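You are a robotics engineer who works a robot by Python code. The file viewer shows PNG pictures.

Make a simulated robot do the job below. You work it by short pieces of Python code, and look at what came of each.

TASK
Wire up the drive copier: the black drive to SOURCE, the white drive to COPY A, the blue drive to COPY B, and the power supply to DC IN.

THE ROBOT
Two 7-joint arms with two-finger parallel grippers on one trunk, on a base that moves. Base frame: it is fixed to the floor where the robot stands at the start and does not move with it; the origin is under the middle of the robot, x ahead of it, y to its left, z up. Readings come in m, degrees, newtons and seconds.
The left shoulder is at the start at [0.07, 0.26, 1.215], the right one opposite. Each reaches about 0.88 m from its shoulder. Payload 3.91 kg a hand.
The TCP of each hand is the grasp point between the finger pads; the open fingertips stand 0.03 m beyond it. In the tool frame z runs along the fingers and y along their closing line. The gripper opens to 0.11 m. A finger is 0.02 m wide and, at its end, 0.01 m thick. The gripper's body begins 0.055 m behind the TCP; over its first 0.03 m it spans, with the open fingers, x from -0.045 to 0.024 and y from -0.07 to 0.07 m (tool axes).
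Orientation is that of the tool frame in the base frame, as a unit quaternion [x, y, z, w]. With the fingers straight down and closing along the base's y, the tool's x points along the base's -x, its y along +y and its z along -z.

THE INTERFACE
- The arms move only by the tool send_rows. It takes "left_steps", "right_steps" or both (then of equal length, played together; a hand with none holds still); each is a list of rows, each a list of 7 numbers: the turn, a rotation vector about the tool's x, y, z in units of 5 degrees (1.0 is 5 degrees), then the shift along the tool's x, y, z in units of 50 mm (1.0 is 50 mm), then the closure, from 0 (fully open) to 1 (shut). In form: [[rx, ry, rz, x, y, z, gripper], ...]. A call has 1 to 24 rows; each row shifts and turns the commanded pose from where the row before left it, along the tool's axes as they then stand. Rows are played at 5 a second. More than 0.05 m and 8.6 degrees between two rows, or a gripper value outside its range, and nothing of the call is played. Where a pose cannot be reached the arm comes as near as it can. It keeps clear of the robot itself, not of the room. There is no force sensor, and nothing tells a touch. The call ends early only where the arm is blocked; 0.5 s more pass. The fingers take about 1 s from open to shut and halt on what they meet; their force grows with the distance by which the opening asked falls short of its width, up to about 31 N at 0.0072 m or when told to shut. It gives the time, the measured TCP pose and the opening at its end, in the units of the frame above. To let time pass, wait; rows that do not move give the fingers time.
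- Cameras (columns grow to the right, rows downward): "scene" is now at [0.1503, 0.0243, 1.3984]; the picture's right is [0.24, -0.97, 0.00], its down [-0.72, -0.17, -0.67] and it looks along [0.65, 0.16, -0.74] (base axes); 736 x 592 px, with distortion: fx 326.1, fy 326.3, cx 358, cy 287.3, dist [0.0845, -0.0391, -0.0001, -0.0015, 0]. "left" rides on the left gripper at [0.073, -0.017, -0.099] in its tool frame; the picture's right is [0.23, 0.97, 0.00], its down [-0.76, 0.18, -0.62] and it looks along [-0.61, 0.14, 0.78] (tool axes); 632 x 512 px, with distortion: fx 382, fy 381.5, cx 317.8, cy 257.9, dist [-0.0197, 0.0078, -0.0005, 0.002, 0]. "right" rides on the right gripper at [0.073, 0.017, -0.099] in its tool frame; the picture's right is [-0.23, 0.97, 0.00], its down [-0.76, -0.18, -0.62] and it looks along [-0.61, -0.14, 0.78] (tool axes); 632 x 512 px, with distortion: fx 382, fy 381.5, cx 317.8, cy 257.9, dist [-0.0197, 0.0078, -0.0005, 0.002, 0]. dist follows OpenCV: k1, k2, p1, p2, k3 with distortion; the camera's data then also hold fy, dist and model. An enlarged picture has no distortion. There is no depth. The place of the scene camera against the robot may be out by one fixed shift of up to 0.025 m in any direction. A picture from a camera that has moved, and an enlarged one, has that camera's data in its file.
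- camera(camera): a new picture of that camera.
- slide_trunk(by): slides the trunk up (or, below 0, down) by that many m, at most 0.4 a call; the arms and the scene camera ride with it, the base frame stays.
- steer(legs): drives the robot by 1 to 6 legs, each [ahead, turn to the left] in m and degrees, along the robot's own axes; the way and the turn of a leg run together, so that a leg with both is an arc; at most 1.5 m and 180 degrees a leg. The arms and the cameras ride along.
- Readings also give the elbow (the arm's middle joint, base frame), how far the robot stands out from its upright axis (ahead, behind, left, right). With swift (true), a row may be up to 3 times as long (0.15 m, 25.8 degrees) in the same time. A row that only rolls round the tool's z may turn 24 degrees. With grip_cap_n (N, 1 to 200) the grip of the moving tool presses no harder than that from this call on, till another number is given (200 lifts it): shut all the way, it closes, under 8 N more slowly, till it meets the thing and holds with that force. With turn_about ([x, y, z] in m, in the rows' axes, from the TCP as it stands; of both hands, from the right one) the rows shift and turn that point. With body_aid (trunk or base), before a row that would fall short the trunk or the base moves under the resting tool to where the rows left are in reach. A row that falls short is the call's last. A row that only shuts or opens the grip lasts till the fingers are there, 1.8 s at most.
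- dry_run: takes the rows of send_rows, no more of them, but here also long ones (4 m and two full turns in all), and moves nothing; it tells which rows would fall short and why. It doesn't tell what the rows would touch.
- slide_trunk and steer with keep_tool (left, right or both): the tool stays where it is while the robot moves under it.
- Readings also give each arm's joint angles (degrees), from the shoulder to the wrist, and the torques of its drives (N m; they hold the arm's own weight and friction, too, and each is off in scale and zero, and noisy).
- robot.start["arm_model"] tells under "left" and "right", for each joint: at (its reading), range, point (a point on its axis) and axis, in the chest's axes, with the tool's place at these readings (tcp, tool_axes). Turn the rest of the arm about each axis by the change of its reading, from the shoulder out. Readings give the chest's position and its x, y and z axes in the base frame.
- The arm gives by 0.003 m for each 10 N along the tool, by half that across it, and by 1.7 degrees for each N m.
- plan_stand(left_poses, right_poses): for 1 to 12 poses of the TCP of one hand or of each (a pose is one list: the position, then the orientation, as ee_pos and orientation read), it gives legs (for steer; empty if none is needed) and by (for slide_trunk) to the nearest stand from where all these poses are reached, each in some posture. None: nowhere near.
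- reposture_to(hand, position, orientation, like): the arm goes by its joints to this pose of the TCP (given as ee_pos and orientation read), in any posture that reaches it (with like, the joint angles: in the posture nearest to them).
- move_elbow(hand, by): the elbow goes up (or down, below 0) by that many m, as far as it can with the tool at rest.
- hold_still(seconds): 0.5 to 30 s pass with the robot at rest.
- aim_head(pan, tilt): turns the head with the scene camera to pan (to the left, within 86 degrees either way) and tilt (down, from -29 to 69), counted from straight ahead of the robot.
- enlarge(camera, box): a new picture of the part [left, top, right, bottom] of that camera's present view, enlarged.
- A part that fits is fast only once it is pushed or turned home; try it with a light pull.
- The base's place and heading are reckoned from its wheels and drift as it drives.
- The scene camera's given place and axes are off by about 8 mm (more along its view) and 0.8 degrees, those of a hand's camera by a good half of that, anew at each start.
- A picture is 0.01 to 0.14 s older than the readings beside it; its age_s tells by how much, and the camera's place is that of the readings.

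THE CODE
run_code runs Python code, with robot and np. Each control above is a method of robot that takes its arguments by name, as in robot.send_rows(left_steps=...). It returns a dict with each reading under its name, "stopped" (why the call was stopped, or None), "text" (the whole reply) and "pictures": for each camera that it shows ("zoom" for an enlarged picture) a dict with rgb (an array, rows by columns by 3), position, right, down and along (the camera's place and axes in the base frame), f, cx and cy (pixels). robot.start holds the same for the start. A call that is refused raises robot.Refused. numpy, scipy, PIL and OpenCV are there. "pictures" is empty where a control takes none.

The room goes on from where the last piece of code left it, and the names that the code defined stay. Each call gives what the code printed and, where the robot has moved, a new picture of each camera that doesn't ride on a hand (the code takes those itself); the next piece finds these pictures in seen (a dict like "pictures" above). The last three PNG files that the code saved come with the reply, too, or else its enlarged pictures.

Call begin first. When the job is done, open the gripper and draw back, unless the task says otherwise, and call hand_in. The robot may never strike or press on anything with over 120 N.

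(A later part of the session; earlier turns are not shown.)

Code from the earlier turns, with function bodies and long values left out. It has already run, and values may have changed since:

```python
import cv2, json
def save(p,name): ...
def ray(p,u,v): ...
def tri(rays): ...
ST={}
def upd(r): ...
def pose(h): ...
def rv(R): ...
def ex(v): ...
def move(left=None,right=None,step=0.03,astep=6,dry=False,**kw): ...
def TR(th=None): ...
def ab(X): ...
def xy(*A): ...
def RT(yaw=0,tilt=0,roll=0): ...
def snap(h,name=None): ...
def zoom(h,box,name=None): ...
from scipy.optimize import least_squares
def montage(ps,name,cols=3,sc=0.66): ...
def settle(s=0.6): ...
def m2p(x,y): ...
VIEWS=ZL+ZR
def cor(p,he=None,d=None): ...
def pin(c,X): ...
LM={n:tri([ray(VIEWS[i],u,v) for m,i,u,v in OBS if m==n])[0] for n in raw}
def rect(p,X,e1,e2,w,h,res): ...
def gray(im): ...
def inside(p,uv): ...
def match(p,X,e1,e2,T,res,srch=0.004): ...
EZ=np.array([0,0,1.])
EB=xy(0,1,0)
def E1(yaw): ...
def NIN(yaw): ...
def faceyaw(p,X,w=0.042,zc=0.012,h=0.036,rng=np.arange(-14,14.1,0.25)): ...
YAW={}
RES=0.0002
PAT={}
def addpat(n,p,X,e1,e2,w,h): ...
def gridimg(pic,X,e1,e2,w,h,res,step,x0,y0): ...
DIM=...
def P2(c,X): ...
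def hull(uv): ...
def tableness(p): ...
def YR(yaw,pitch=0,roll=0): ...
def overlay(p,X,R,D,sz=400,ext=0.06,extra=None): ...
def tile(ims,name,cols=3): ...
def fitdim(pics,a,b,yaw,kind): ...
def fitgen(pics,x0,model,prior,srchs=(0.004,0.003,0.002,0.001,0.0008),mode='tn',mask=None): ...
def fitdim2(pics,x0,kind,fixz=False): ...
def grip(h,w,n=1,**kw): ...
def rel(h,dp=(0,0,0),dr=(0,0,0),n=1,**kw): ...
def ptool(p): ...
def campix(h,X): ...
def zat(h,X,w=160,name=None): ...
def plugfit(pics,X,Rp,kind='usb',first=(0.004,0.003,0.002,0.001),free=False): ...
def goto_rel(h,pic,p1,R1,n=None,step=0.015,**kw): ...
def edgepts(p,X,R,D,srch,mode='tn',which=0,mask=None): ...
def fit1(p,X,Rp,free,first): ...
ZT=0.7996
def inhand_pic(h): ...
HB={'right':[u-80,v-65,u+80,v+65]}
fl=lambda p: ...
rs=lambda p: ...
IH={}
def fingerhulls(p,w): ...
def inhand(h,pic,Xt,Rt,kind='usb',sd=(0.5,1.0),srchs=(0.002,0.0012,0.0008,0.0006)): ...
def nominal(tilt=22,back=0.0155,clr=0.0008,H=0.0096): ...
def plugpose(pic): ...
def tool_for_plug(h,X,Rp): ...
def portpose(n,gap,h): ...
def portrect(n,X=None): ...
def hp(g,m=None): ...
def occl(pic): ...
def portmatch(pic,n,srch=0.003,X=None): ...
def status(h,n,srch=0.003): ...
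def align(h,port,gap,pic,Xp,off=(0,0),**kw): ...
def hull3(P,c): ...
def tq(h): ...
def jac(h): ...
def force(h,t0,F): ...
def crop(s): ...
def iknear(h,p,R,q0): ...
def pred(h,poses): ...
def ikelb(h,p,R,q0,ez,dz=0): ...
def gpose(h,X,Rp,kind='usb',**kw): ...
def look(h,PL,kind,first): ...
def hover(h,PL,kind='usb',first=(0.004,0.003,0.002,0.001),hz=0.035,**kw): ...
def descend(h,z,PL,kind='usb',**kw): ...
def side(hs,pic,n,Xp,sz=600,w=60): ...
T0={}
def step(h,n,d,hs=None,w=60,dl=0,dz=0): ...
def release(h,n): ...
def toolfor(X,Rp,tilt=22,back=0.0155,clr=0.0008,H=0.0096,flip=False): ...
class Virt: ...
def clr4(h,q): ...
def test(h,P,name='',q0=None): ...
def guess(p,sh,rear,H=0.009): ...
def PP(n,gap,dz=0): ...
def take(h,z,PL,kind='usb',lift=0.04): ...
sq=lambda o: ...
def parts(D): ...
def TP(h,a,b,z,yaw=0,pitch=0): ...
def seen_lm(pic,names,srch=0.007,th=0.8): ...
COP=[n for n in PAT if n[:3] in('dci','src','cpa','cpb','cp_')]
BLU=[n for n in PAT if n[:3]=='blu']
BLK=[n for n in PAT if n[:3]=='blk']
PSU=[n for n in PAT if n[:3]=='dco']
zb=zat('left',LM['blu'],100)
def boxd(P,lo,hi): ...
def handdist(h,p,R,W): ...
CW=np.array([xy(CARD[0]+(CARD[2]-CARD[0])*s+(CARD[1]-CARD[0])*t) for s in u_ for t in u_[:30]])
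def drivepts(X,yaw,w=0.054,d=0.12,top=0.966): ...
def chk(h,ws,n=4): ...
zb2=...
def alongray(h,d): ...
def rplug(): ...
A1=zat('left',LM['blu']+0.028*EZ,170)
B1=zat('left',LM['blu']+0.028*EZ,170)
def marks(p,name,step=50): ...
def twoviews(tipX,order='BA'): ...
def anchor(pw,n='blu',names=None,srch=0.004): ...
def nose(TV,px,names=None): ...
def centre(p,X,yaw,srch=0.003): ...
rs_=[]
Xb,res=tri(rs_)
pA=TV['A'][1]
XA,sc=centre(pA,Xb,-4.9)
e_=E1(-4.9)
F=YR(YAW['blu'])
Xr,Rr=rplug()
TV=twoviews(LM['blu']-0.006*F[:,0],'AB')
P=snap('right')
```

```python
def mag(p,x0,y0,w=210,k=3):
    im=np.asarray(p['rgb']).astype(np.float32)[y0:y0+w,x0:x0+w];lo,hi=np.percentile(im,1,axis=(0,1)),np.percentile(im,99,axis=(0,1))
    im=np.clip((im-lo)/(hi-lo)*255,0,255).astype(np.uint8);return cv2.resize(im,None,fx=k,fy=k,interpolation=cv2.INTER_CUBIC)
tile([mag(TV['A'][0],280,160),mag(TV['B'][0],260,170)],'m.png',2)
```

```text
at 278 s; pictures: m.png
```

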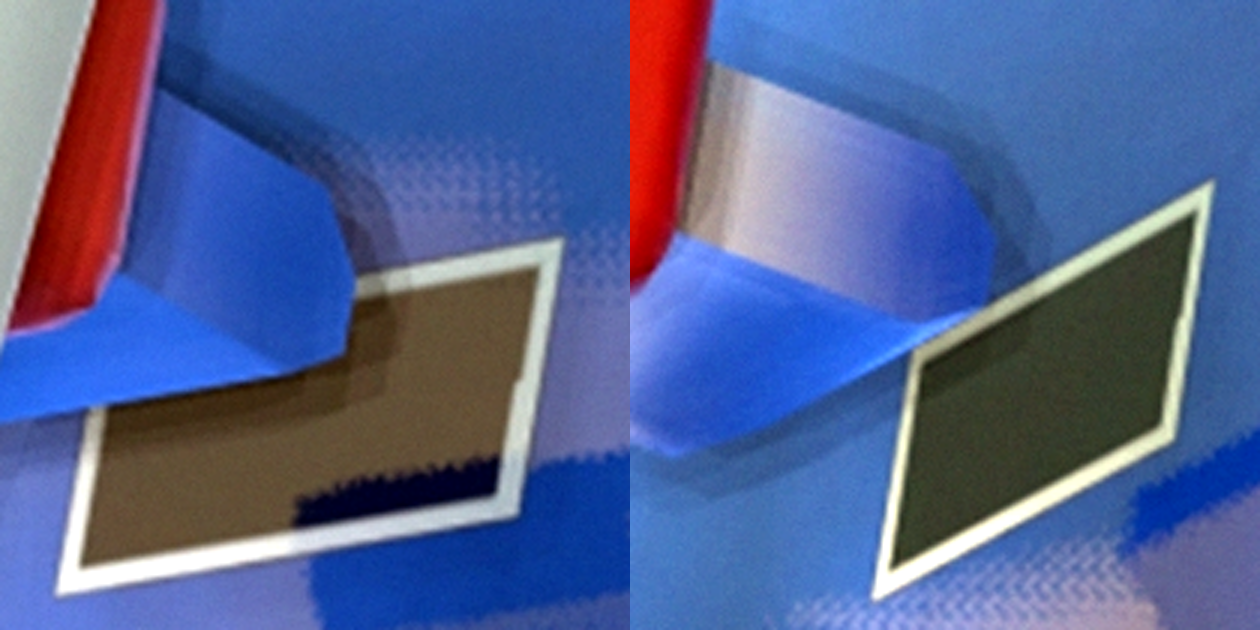

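```python
def nose2(TV,pk,org):
    rays=[];F=YR(YAW['blu']);D=np.array([LM['blu']+F@[0,0.0073,-0.0035],LM['blu']+F@[0,-0.0073,0.0035]])
    for k in pk:
        c=dict(cor(TV[k][0]));N_,Dg=[(np.array(x,float)+.5)/3-.5+org[k] for x in pk[k]]
        U=pin(c,D);sh=Dg.mean(0)-U.mean(0);print(k,'diag',U[0]-U[1],Dg[0]-Dg[1]);c['cx']+=sh[0];c['cy']+=sh[1];rays.append(ray(c,*N_.mean(0)))
    X,res=tri(rays);e=F.T@(X+F@[0.001,-0.006,0]-LM['blu']);print('tip-port mm',e*1e3,'res',np.array(res)*1e3);return e
e=nose2(TV,{'A':([(322,182),(355,280),(346,350),(290,374)],[(564,237),(57,596)]),'B':([(318,152),(366,238),(358,303),(294,323)],[(585,178),(243,601)])},{'A':(280,160),'B':(260,170)})
Xr,Rr=plugpose(zoom('right',HB['right']));print('model says',F.T@(Xr+Rr[:,0]*0.0095-LM['blu'])*1e3,np.degrees(rv(F.T@Rr)))
tile([mag(TV['B'][0],260,170,210,1)],'m.png',1)
```

```text
A diag [ 170.8306 -121.4723] [ 169.     -119.6667]
B diag [ 114.3642 -143.6075] [ 114. -141.]
tip-port mm [-4.4679 -0.3397  0.0466] res [0.0029 0.0029]
model says [-4.6251 -5.1575 -0.2223] [-0.0086 -0.1036 -0.1844]
at 278 s; pictures: m.png
```

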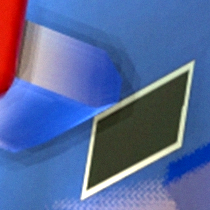

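```python
T0['right']=tq('right');ims=[]
for d,dl in ((0.003,0.0003),(0.0035,0),(0.003,0),(0.003,0)):
    g,f,im,own=step('right','blu',d,'left',50,dl=dl);ims.append(np.clip(im*1.6,0,255).astype(np.uint8))
    if f[0]>8.5 or abs(f[1])>4 or abs(f[2])>4: break
tile(ims,'m.png',2)
```

```text
step 3.0 shoulder [-9.7 -4.2 -1.6] force [-0.3  0.1  0.9]
step 3.5 shoulder [-8.3 -4.5 -1.4] force [ 2.2 -0.5  0.7]
step 3.0 shoulder [-8.5 -3.8 -0.6] force [ 8.5 -0.2 -0.5]
at 281 s; pictures: scene, m.png
```

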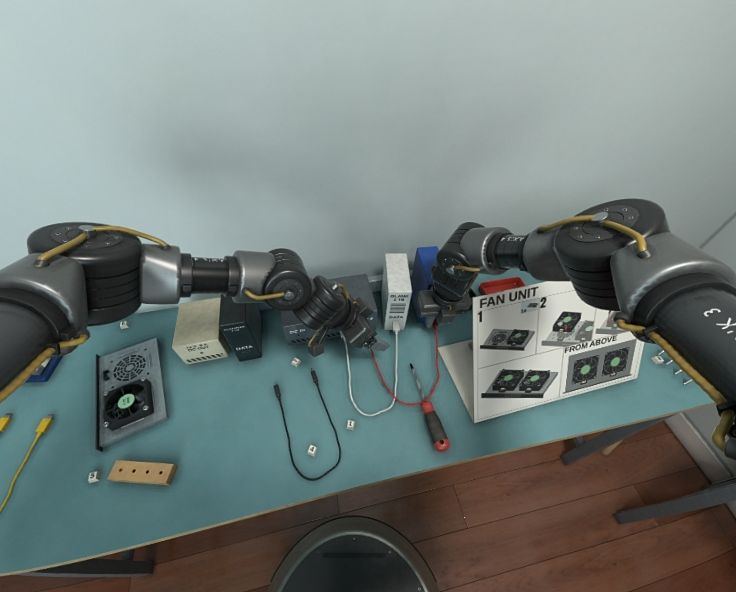

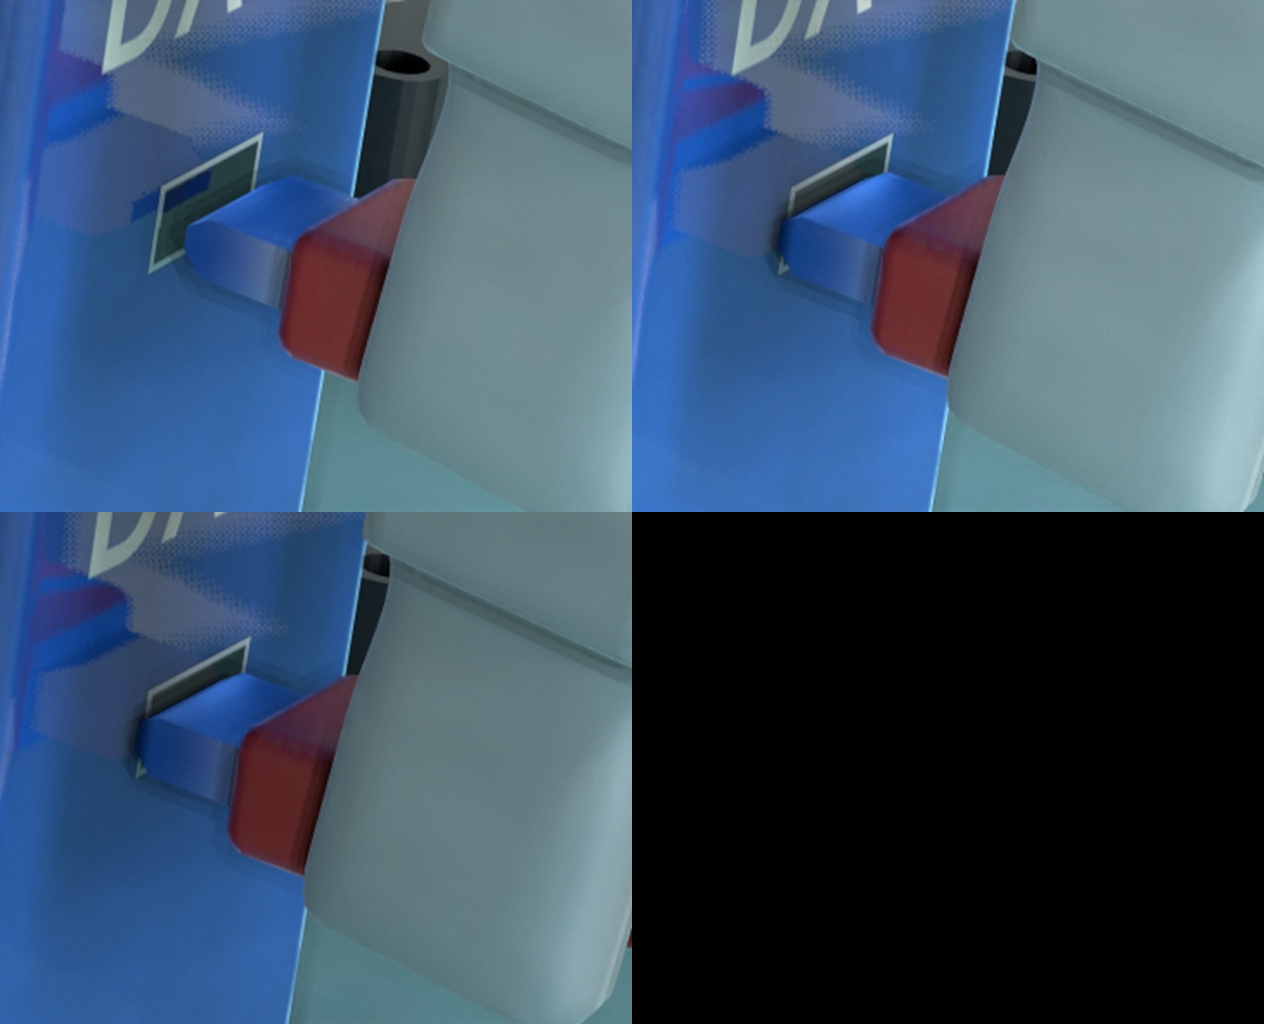

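```python
ims=[]
for d,dl in ((-0.005,0),(0.0,-0.0013),(0.003,0),(0.003,0)):
    g,f,im,own=step('right','blu',d,'left',50,dl=dl);ims.append(np.clip(im*1.6,0,255).astype(np.uint8))
    if d>0 and (f[0]>7 or abs(f[1])>4 or abs(f[2])>4): break
tile(ims,'m.png',2)
```

```text
step -5.0 shoulder [-10.1  -5.   -2.1] force [-0.1  0.   0.8]
step 0.0 shoulder [-10.8  -4.8  -2.1] force [-0.1 -0.2  0.7]
step 3.0 shoulder [-7.4 -5.9 -0.6] force [1.9 1.1 0.6]
step 3.0 shoulder [-5.3 -5.8 -1.8] force [ 5.9  0.6 -0.8]
at 287 s; pictures: scene, m.png
```

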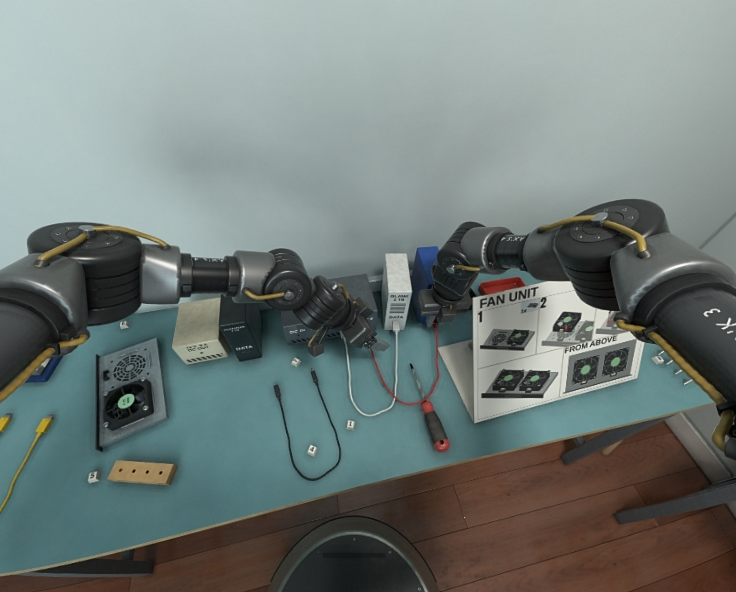

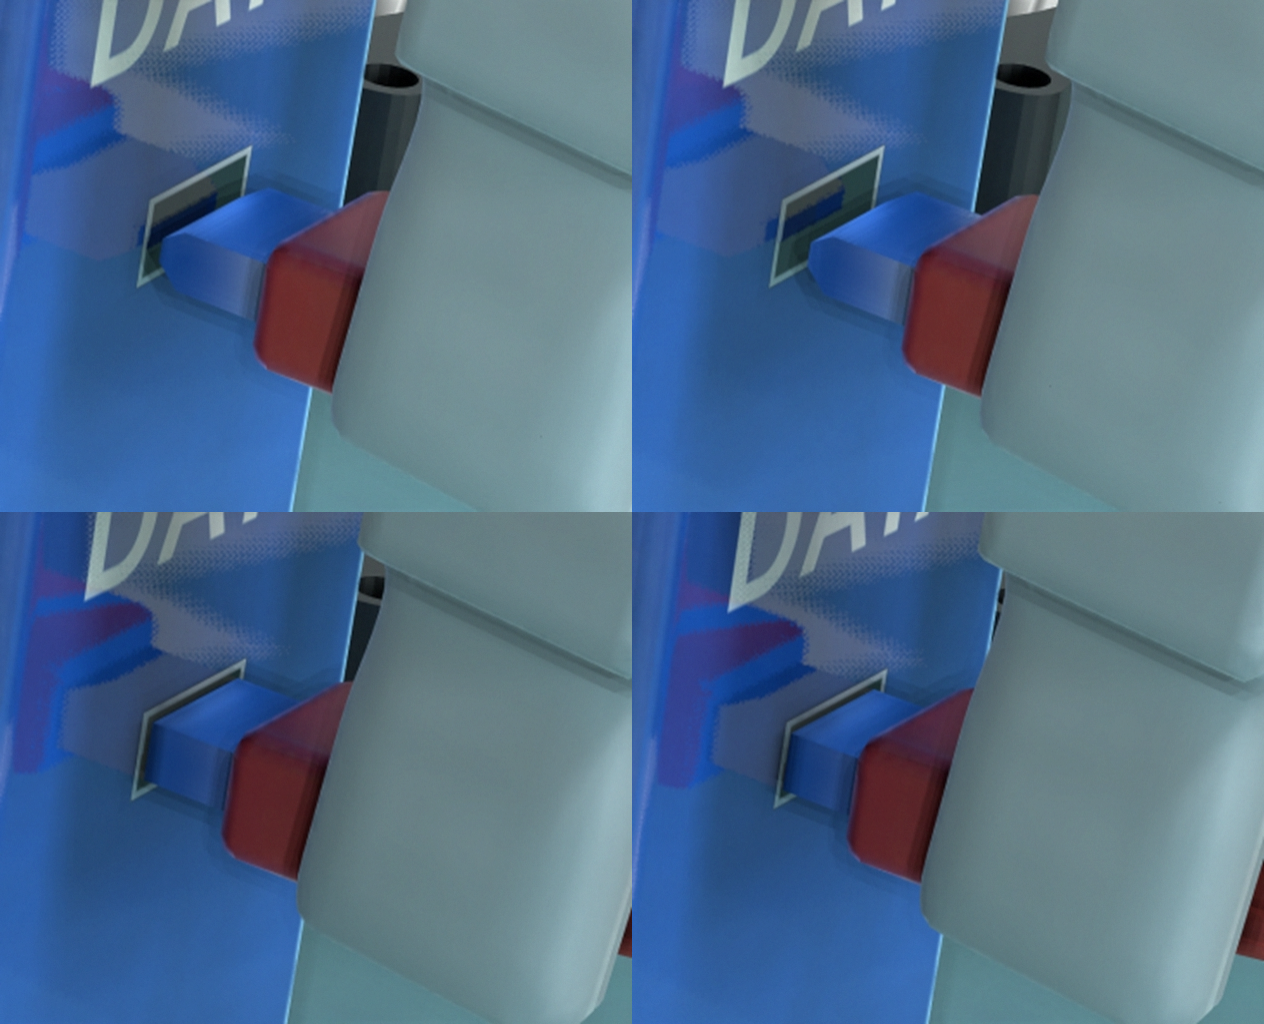

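```python
ims=[]
for d in (0.003,0.003,0.002,0.002):
    g,f,im,own=step('right','blu',d,'left',50);ims.append(np.clip(im*1.6,0,255).astype(np.uint8))
    if f[0]>14 or abs(f[1])>5 or abs(f[2])>5: break
tile(ims,'m.png',2)
```

```text
step 3.0 shoulder [-4.8 -5.6 -1.1] force [ 8.2  1.2 -0.6]
step 3.0 shoulder [-0.9 -4.5  0.3] force [ 7.7  0.6 -1.5]
step 2.0 shoulder [-0.5 -5.3 -1.4] force [ 9.5  1.2 -2.9]
step 2.0 shoulder [ 0.7 -4.5 -0.5] force [12.6  1.2 -3.1]
at 292 s; pictures: scene, m.png
```

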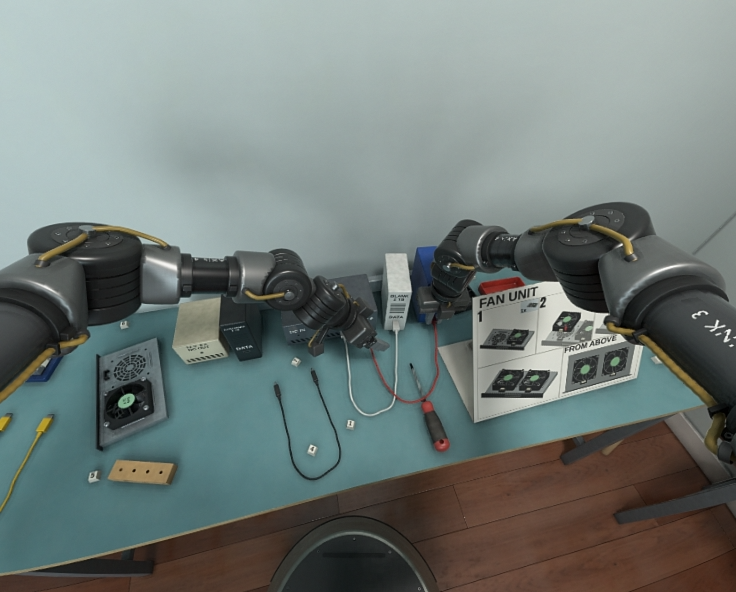

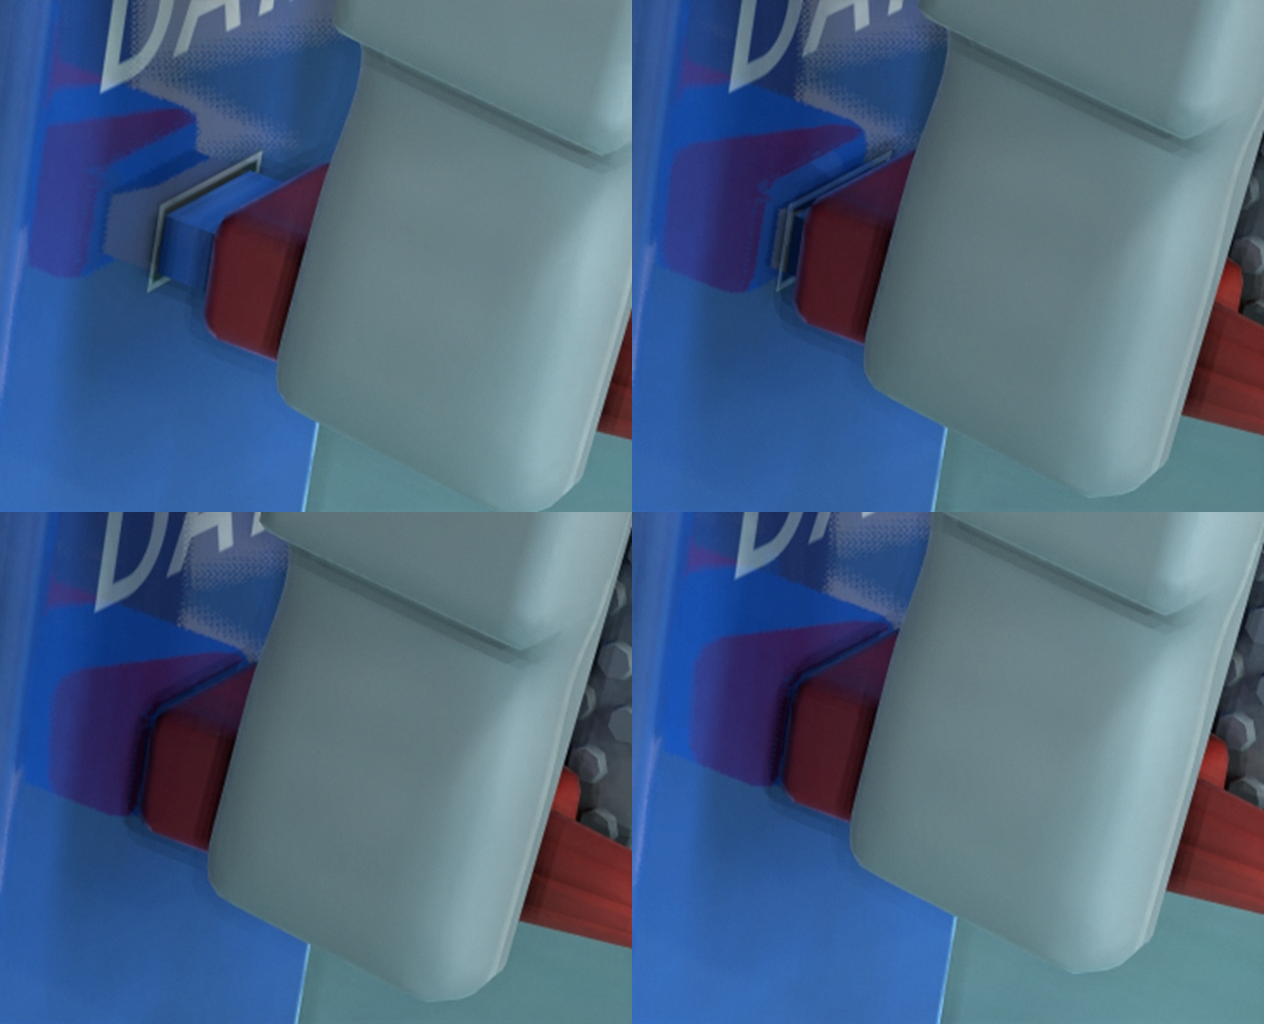

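```python
ims=[];g,f,im,own=step('right','blu',-0.005,'left',50)
for d in (-0.0015,-0.0015,-0.001):
    g,f,im,own=step('right','blu',d,'left',50)
    if f[0]<-3: break
ims.append(im)
for d in (0.005,-0.0025): g,f,im,own=step('right','blu',d,'left',50)
grip('right',0.034);IH.pop('right')
p,R=pose('right');N=NIN(-4.9);ws=[(p-0.004*N+0.02*EZ,R),(p-0.004*N+0.26*EZ,R)];chk('right',ws,12)
move(right=ws,step=0.015);settle()
ims.append(crop(zat('left',LM['blu']-0.01*N,70)));ims.append(crop(zat('left',LM['wht']-0.01*N,90)));ims.append(crop(snap('left')))
tile([np.clip(i*1.4,0,255).astype(np.uint8) for i in ims],'m.png',2)
```

```text
step -5.0 shoulder [ 1.7 -5.7 -1.7] force [ 3.8  0.3 -1.6]
step -1.5 shoulder [ 0.8 -6.1 -0.4] force [-2.1  0.3 -0.2]
step -1.5 shoulder [ 1.6 -6.5 -1.8] force [-4.7  0.5  0.5]
step 5.0 shoulder [ 1.  -5.1 -1.3] force [ 3.2 -0.6 -1.2]
step -2.5 shoulder [ 2.2 -4.2 -1.6] force [ 0.7 -0.3  0.5]
right width 0.0338
right [ 0.766 -0.587  0.891] card ('j6', 25) drives ('body', 5)
right [ 0.766 -0.587  1.131] card ('motor', 29) drives ('body', 9)
right at [ 0.8937 -0.3633  1.1304] err mm [-0.467  -1.0711 -0.3   ] deg 0.0 w 0.0338
at 303 s; pictures: scene, m.png
```

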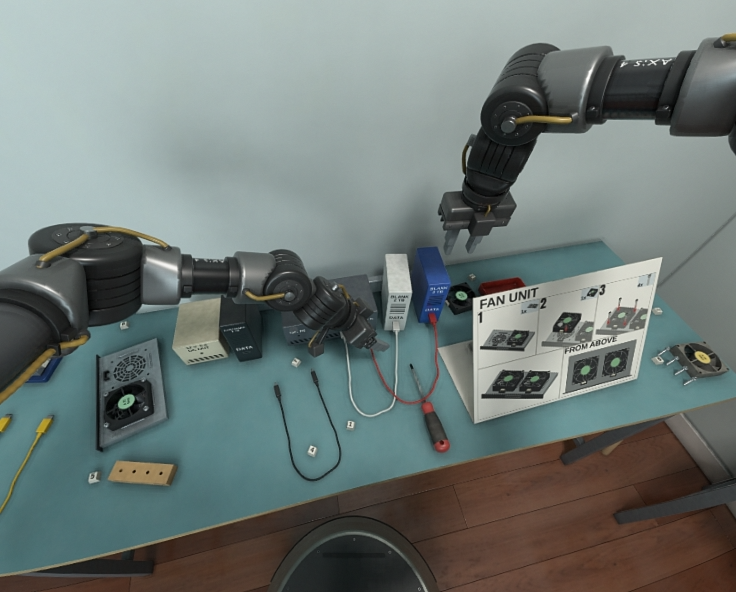

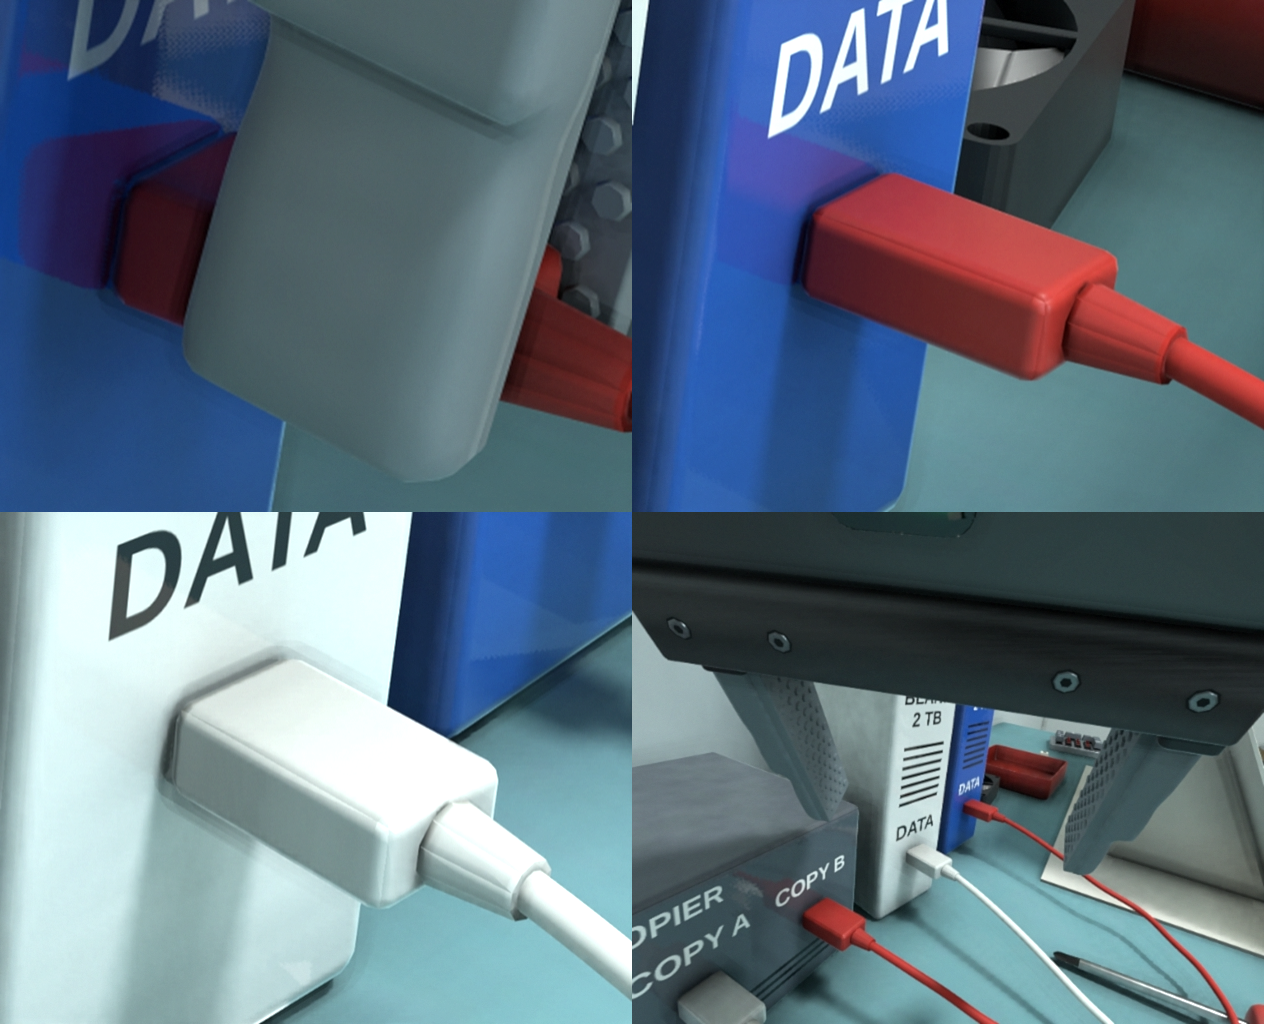

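```python
move(left=[(xy(0.71,-0.33,1.0),RT(-55,25)),(xy(0.70,-0.20,1.03),RT(-28,5))])
move(right=(xy(0.70,-0.47,1.14),RT(170,0)))
move(right=[(xy(0.69,-0.46,1.12),RT(90,0)),(xy(0.68,-0.45,1.06),RT(10,0))],astep=8)
print(ST['left_joint angles'],ST['right_joint angles'])
r=upd(robot.steer(legs=[[0,21.2]]));print(ST['robot x, y, heading'],ab(pose('left')[0]),ab(pose('right')[0]))
grip('right',0.09)
```

```text
left at [ 0.7265 -0.0058  1.0313] err mm [-1.478   1.1298  1.3   ] deg 0.25 w 0.0902
right at [ 0.7985 -0.266   1.1395] err mm [-1.1782  1.2356 -0.5   ] deg 0.24 w 0.0338
right at [ 0.7755 -0.2558  1.0601] err mm [ 0.4149 -2.5352  0.1   ] deg 0.29 w 0.0338
[88.6, 24.9, -106.1, 109.2, -72.7, -11.2, 156.5] [95.6, 10.0, -110.6, 94.5, -70.1, 3.6, 152.7]
[0.2578, -0.2098, 25.8] [ 0.6374 -0.0165  1.0294] [ 0.7141 -0.2589  1.0587]
right width 0.0892
at 317 s; pictures: scene
```

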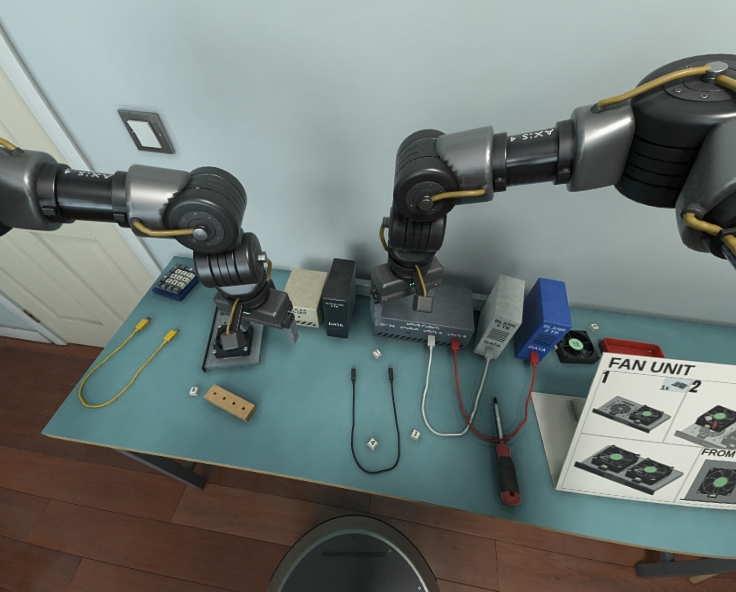

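```python
def devfit(pics,names,ports,srchs=(0.008,0.003),th=0.85,rot=True):
    for sr in srchs:
        O=[]
        for p in pics:
            M=occl(p) if p['hand'] in IH else None
            for n in names:
                X,sc=match(p,LM[n],*PAT[n],RES,sr)
                if sc>th: O.append((n,cor(p),pin(cor(p),X)[0]))
        c0=np.mean([LM[n] for n in ports],0)
        def T(x,X): return c0+ex(EZ*np.radians(x[2]))@(X-c0)+xy(x[0]/1e3,x[1]/1e3,0)
        def f(x): return np.r_[np.concatenate([(pin(c,T(x,LM[n]))[0]-uv)/c['f']*np.linalg.norm(LM[n]-c['position'])*1e3 for n,c,uv in O]),x[2]*(0.01 if rot else 100)]
        s=least_squares(f,np.zeros(3),loss='soft_l1',f_scale=0.5);x=s.x
        for n in names: LM[n]=T(x,LM[n]);PAT[n]=(ex(EZ*np.radians(x[2]))@PAT[n][0],*PAT[n][1:])
        for n in ports: YAW[n]+=x[2]
        print(len(O),'obs; shift',x,'rms mm',f(x).std())
    for n in ports: print(n,ab(LM[n]),YAW[n])
PR_=[];PL_=[]
for (Al,ol),(Ar,orr) in ((((0.70,-0.01,0.96),(0,8)),((0.71,-0.28,0.96),(8,8))),(((0.72,-0.01,0.91),(0,18)),((0.72,-0.26,0.92),(8,18))),(((0.72,-0.04,0.93),(5,10)),((0.72,-0.25,0.93),(0,10)))):
    move(left=(xy(Al),RT(*ol)),right=(xy(Ar),RT(*orr)));settle()
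    PL_.append(zoom('left',[130,0,500,300]));PR_.append(zoom('right',[130,0,500,300]))
# start from the turn seen while pushing COPY B
c0=LM['src'].copy()
for n in COP: LM[n]=c0+ex(EZ*np.radians(3))@(LM[n]-c0)+xy(0.001,-0.003,0);PAT[n]=(ex(EZ*np.radians(3))@PAT[n][0],*PAT[n][1:])
for n in('dci','src','cpa','cpb'): YAW[n]+=3
devfit(PR_,COP,['dci','src','cpa','cpb']);print([faceyaw(p,LM['src']) for p in PR_])
devfit(PL_,PSU,['dco'],rot=False);devfit(PL_,BLK,['blk'],rot=False)
montage(PL_+PR_,'m.png')
```

```text
left at [0.6771 0.1755 0.9604] err mm [-0.4223 -0.7483  0.4   ] deg 0.34 w 0.0902
right at [ 0.7594 -0.0805  0.9601] err mm [0.5366 0.9019 0.1   ] deg 0.31 w 0.0892
left at [0.6975 0.1817 0.9125] err mm [0.6957 0.1405 2.5   ] deg 0.39 w 0.0902
right at [ 0.7633 -0.0591  0.9194] err mm [ 0.1067  0.3644 -0.6   ] deg 0.53 w 0.0892
left at [0.7049 0.1526 0.9288] err mm [ 0.1291 -0.0366 -1.2   ] deg 0.4 w 0.0902
right at [ 0.7616 -0.0505  0.9305] err mm [ 1.0623 -0.6766  0.5   ] deg 0.42 w 0.0892
29 obs; shift [-1.3876  2.2471 -0.9122] rms mm 1.4168123849593162
30 obs; shift [-0.0016  0.0048 -0.0065] rms mm 0.18360058754801292
dci [ 0.7915 -0.2347  0.8442] 0.5813489078480023
src [ 0.7923 -0.29    0.8442] 0.5813489078480023
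cpa [ 0.7931 -0.3472  0.8443] 0.5813489078480023
cpb [ 0.7938 -0.4043  0.8443] 0.5813489078480023
[np.float64(1.0), np.float64(1.0), np.float64(1.0)]
18 obs; shift [-2.2831  2.5837  0.    ] rms mm 2.07014470293167
18 obs; shift [-0.0139  0.0049  0.    ] rms mm 0.5289437231537019
dco [ 0.787  -0.0078  0.8446] 1.5000044599476532
Traceback (most recent call last):
  File "code85", line 27, in <module>
    devfit(PL_,PSU,['dco'],rot=False);devfit(PL_,BLK,['blk'],rot=False)
                                      ~~~~~~^^^^^^^^^^^^^^^^^^^^^^^^^^^
  File "code85", line 13, in devfit
    s=least_squares(f,np.zeros(3),loss='soft_l1',f_scale=0.5);x=s.x
  File "code85", line 12, in f
    def f(x): return np.r_[np.concatenate([(pin(c,T(x,LM[n]))[0]-uv)/c['f']*np.linalg.norm(LM[n]-c['position'])*1e3 for n,c,uv in O]),x[2]*(0.01 if rot else 100)]
                           ~~~~~~~~~~~~~~^^^^^^^^^^^^^^^^^^^^^^^^^^^^^^^^^^^^^^^^^^^^^^^^^^^^^^^^^^^^^^^^^^^^^^^^^^^^^^^^^^^^^^^^^^^^
ValueError: need at least one array to concatenate
at 322 s; pictures: scene, 652_zoom.png, 655_zoom.png, 656_zoom.png
```

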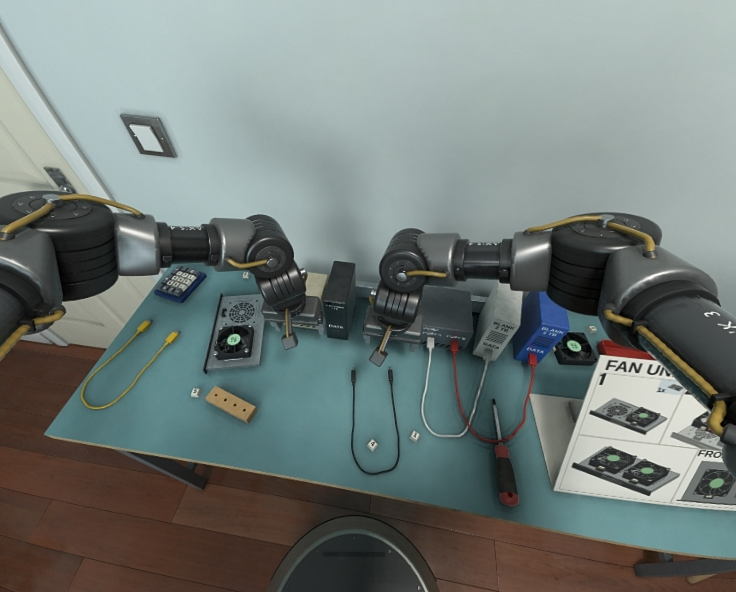

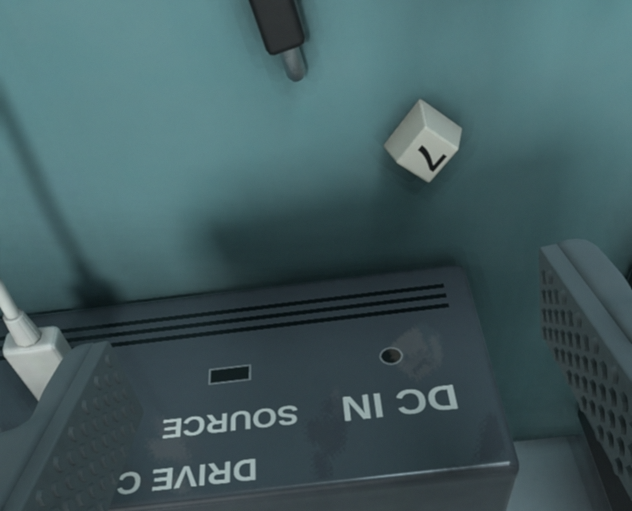

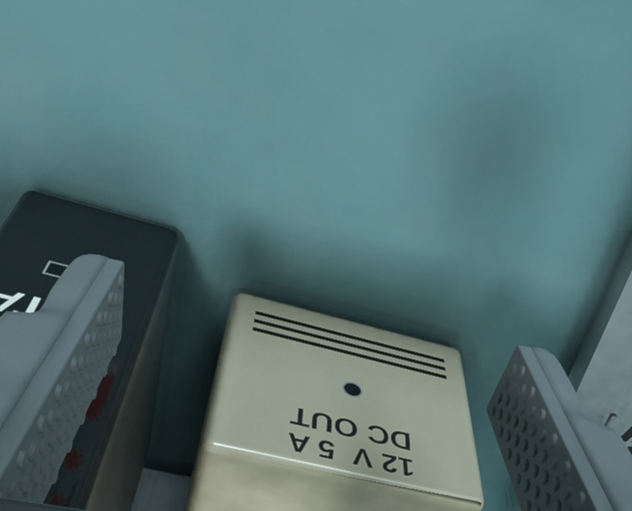

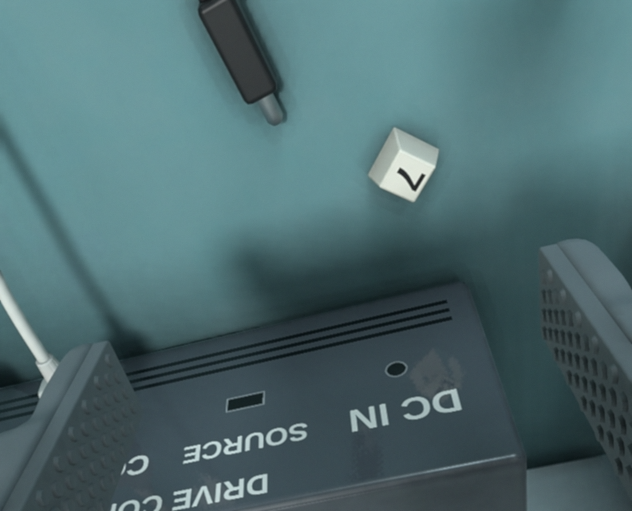

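```python
for n in('dci','src','cpa','cpb'): YAW[n]=0.8
DIM['dc'].update(H=0.0102,W=0.0102)
B2=guess(VIEWS[13],m2p(655,432),m2p(632,369),0.0102)
B2=plugfit([VIEWS[i] for i in (8,13,14)],*B2,'dc',first=None);B2=plugfit([VIEWS[i] for i in (8,13,14)],*B2,'dc',first=None)
B1=(xy(0.689,-0.170,ZT+0.0051),YR(11.5))
move(right=(xy(0.72,-0.37,1.0),RT(15,5)));grip('left',0.034);grip('right',0.034)
p,R=gpose('left',*B1,'dc');pred('left',[(p+0.1*EZ,R),(p,R)])
move(left=[(xy(0.68,-0.08,0.93),RT(3,15)),(p+0.07*EZ,RT(8,20))]);print(ST['left_joint angles'])
```

```text
guess [ 0.7068 -0.2607  0.8047] 9.353292808611599
n [56, 55, 54] med|r| mm 0.13
plug [ 708.4293 -260.2372   11.4066   -0.0008   -0.0002   -0.    ]
n [56, 55, 53] med|r| mm 0.143
plug [ 708.6656 -260.1178   11.7527   -0.0009   -0.0002   -0.    ]
right at [ 0.7904 -0.164   0.9987] err mm [-2.0045  1.5149 -1.3   ] deg 0.39 w 0.0892
left width 0.0338
right width 0.0336
left [ 60.   2. -89.  87. -84. -52. 172.] err 0.24 margin 0 elbow [0.54 0.04 1.2 ] j5 [ 0.63 -0.17  1.17] card [0.656 0.407 0.405]
left [  55.    1. -101.   73.  -57.  -50.  154.] err 0.00 margin 18 elbow [0.52 0.03 1.17] j5 [ 0.62 -0.16  1.07] card [0.647 0.401 0.401]
left at [0.6855 0.0043 0.903 ] err mm [-1.0113 -0.8019  1.0384] deg 0.41 w 0.0338
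[67.2, 0.9, -105.9, 85.7, -68.2, -41.1, 170.3]
at 327 s; pictures: scene
```

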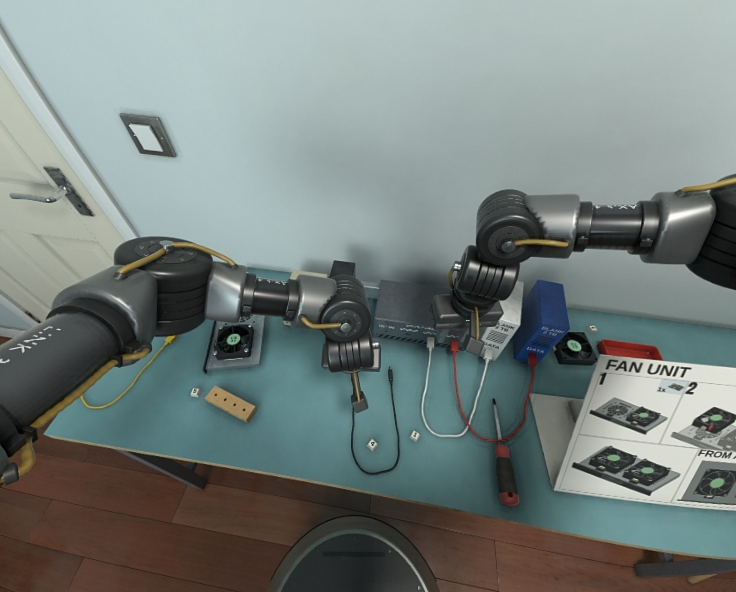

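```python
r=upd(robot.move_elbow(hand='left',by=-0.04));print(ST['left_joint angles'])
def look(h,PL,kind,first):
    z=zat(h,PL[0]-0.012*PL[1][:,0])
    if kind=='dc':
        D=DIM[kind];A=ab(PL[0]);yaw=np.degrees(np.arctan2(ab(PL[1][:,0])[1],ab(PL[1][:,0])[0]))
        model=lambda x:(xy(x[0]/1e3,x[1]/1e3,ZT+D['H']/2),YR(x[2]),D)
        x=fitgen([z],[A[0]*1e3,A[1]*1e3,yaw],model,lambda x:[0.02*(x[2]-yaw)],(0.0025,0.002,0.0015,0.001,0.0007),'g');print('plug',x);PL=model(x)[:2]
    else: PL=plugfit([z],*PL,kind,first=first)
    return z,PL,np.clip(overlay(z,*PL,DIM[kind])*1.6,0,255).astype(np.uint8)
z,B1,o=hover('left',B1,'dc',hz=0.03);tile([o,np.clip(cv2.resize(crop(z),(494,400))*1.6,0,255).astype(np.uint8)],'m.png',2)
```

```text
[59.7, 3.0, -93.1, 84.1, -75.0, -48.7, 163.2]
left at [0.6873 0.0065 0.861 ] err mm [ 0.7887  1.3981 -0.9616] deg 0.44 w 0.0338
[55.2, 2.3, -95.1, 78.0, -65.5, -53.8, 157.1] [0.654 0.402 0.402]
n [46] med|r| mm 0.136
plug [ 689.961  -171.2353   11.1201]
at 330 s; pictures: scene, m.png
```

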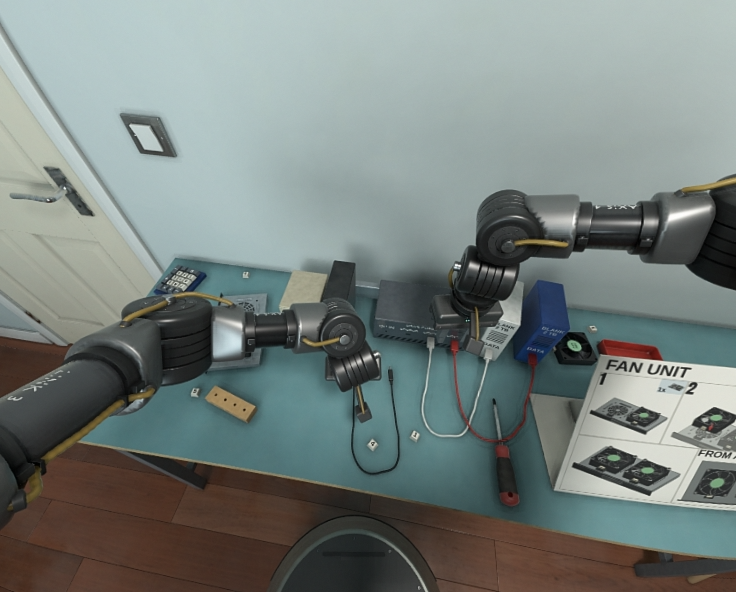

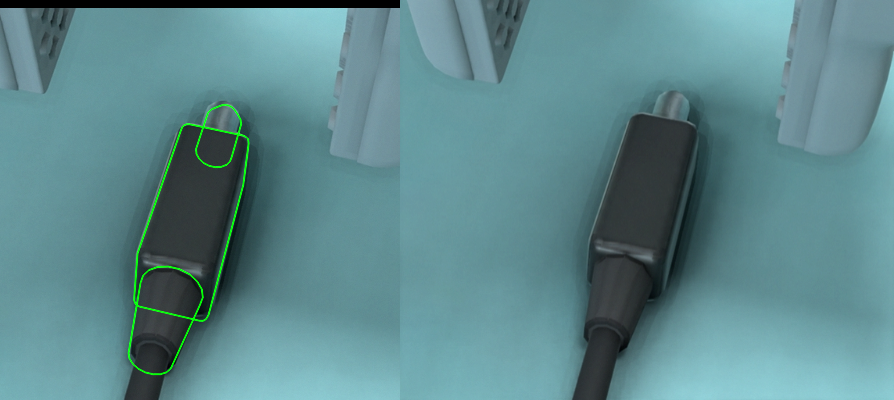

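```python
br=lambda im,k=1.7:np.clip(im*k,0,255).astype(np.uint8)
t0=tq('left');z,B1,os_=descend('left',z,B1,'dc',clr=0.0011);print(force('left',t0,TR()))
zB1=z;o_,R_=ptool(z);TB={'left':(R_.T@(B1[0]-o_),R_.T@B1[1])};print(TB['left'][0])
g0,g1,o=take('left',z,B1,'dc',lift=0.03);print(IH['left'])
tile([br(crop(g0)),br(crop(g1)),br(sq(o)),sq(os_[1])],'m.png',2)
```

```text
n [44] med|r| mm 0.125
plug [ 689.5765 -170.5063   11.3653]
n [42] med|r| mm 0.166
plug [ 690.8443 -170.3421   11.0649]
off [-1.5765  0.1865  1.5852] [0.1806 0.1702 0.2603]
[ 0.1792 -0.6465 -1.5032]
[-0.0154  0.0017  0.0376]
left width 0.0161
left width 0.0099
n [25] med|r| mm 0.068
in hand shift [ 0.2975 -0.0513  0.0356 -0.0051 -0.0229 -0.0751]
(array([-0.0157,  0.002 ,  0.0377]), array([[-0.9278, -0.0012, -0.3731],
       [-0.0013,  1.    ,  0.0001],
       [ 0.3731,  0.0006, -0.9278]]), 'dc')
at 337 s; pictures: scene, m.png
```

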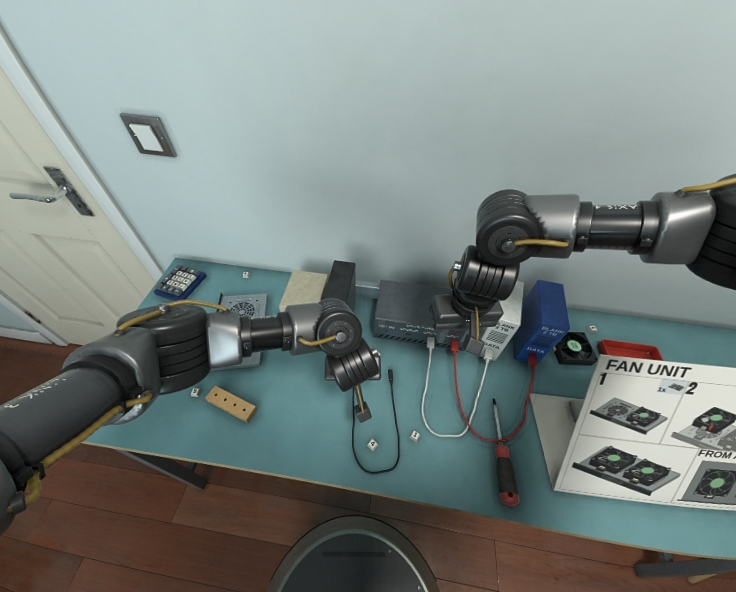

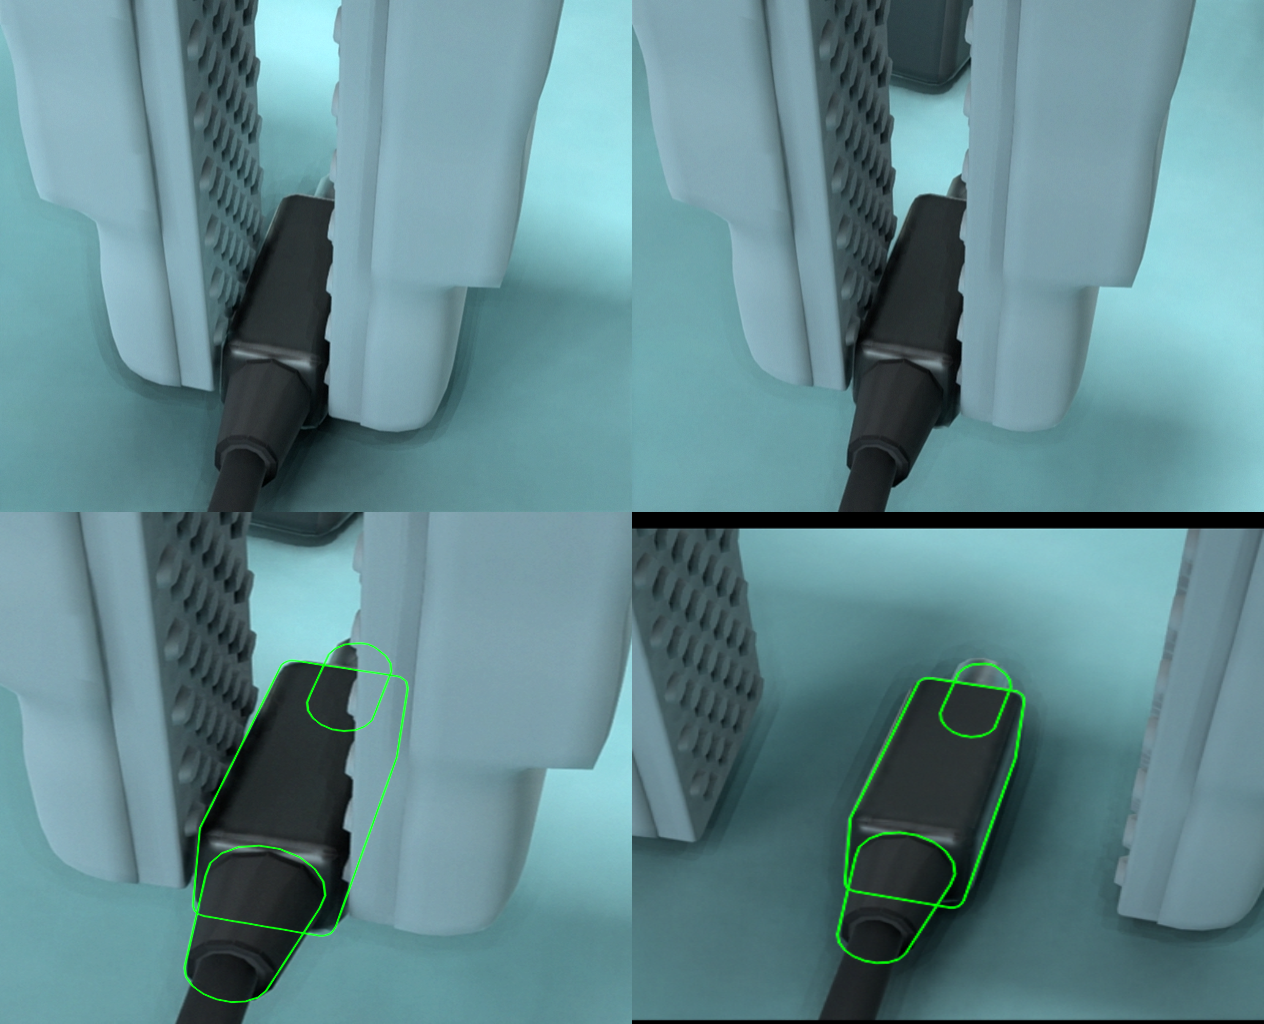

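```python
alongray('left',-0.0012)
move(left=TP('left',0.655,-0.085,0.875,10,6),step=0.012);print(ST['left_joint angles'])
zoom('scene',[320,350,450,490],'l.png')
p,R=gpose('right',*B2,'dc');move(right=(p+0.09*EZ-0.02*EB,RT(12,15)))
z,B2,o=hover('right',B2,'dc',hz=0.03);tile([o,br(cv2.resize(crop(z),(494,400)))],'m.png',2)
```

```text
left at [0.6321 0.0805 0.9071] err mm [-0.6569  0.7934  0.9277] deg 0.33 w 0.0099
[58.1, 15.6, -89.2, 95.8, -80.5, -46.9, 165.7]
right at [ 0.7354 -0.0968  0.9229] err mm [ 0.8075 -1.2152  0.9394] deg 0.41 w 0.0336
right at [ 0.7298 -0.0757  0.8622] err mm [0.5186 0.6029 0.2394] deg 0.44 w 0.0336
[61.0, 13.6, -104.7, 89.5, -58.2, -48.9, 156.6] [0.157 0.157 0.312]
n [48] med|r| mm 0.098
plug [ 707.1745 -259.5476   11.4522]
at 343 s; pictures: scene, l.png, m.png
```

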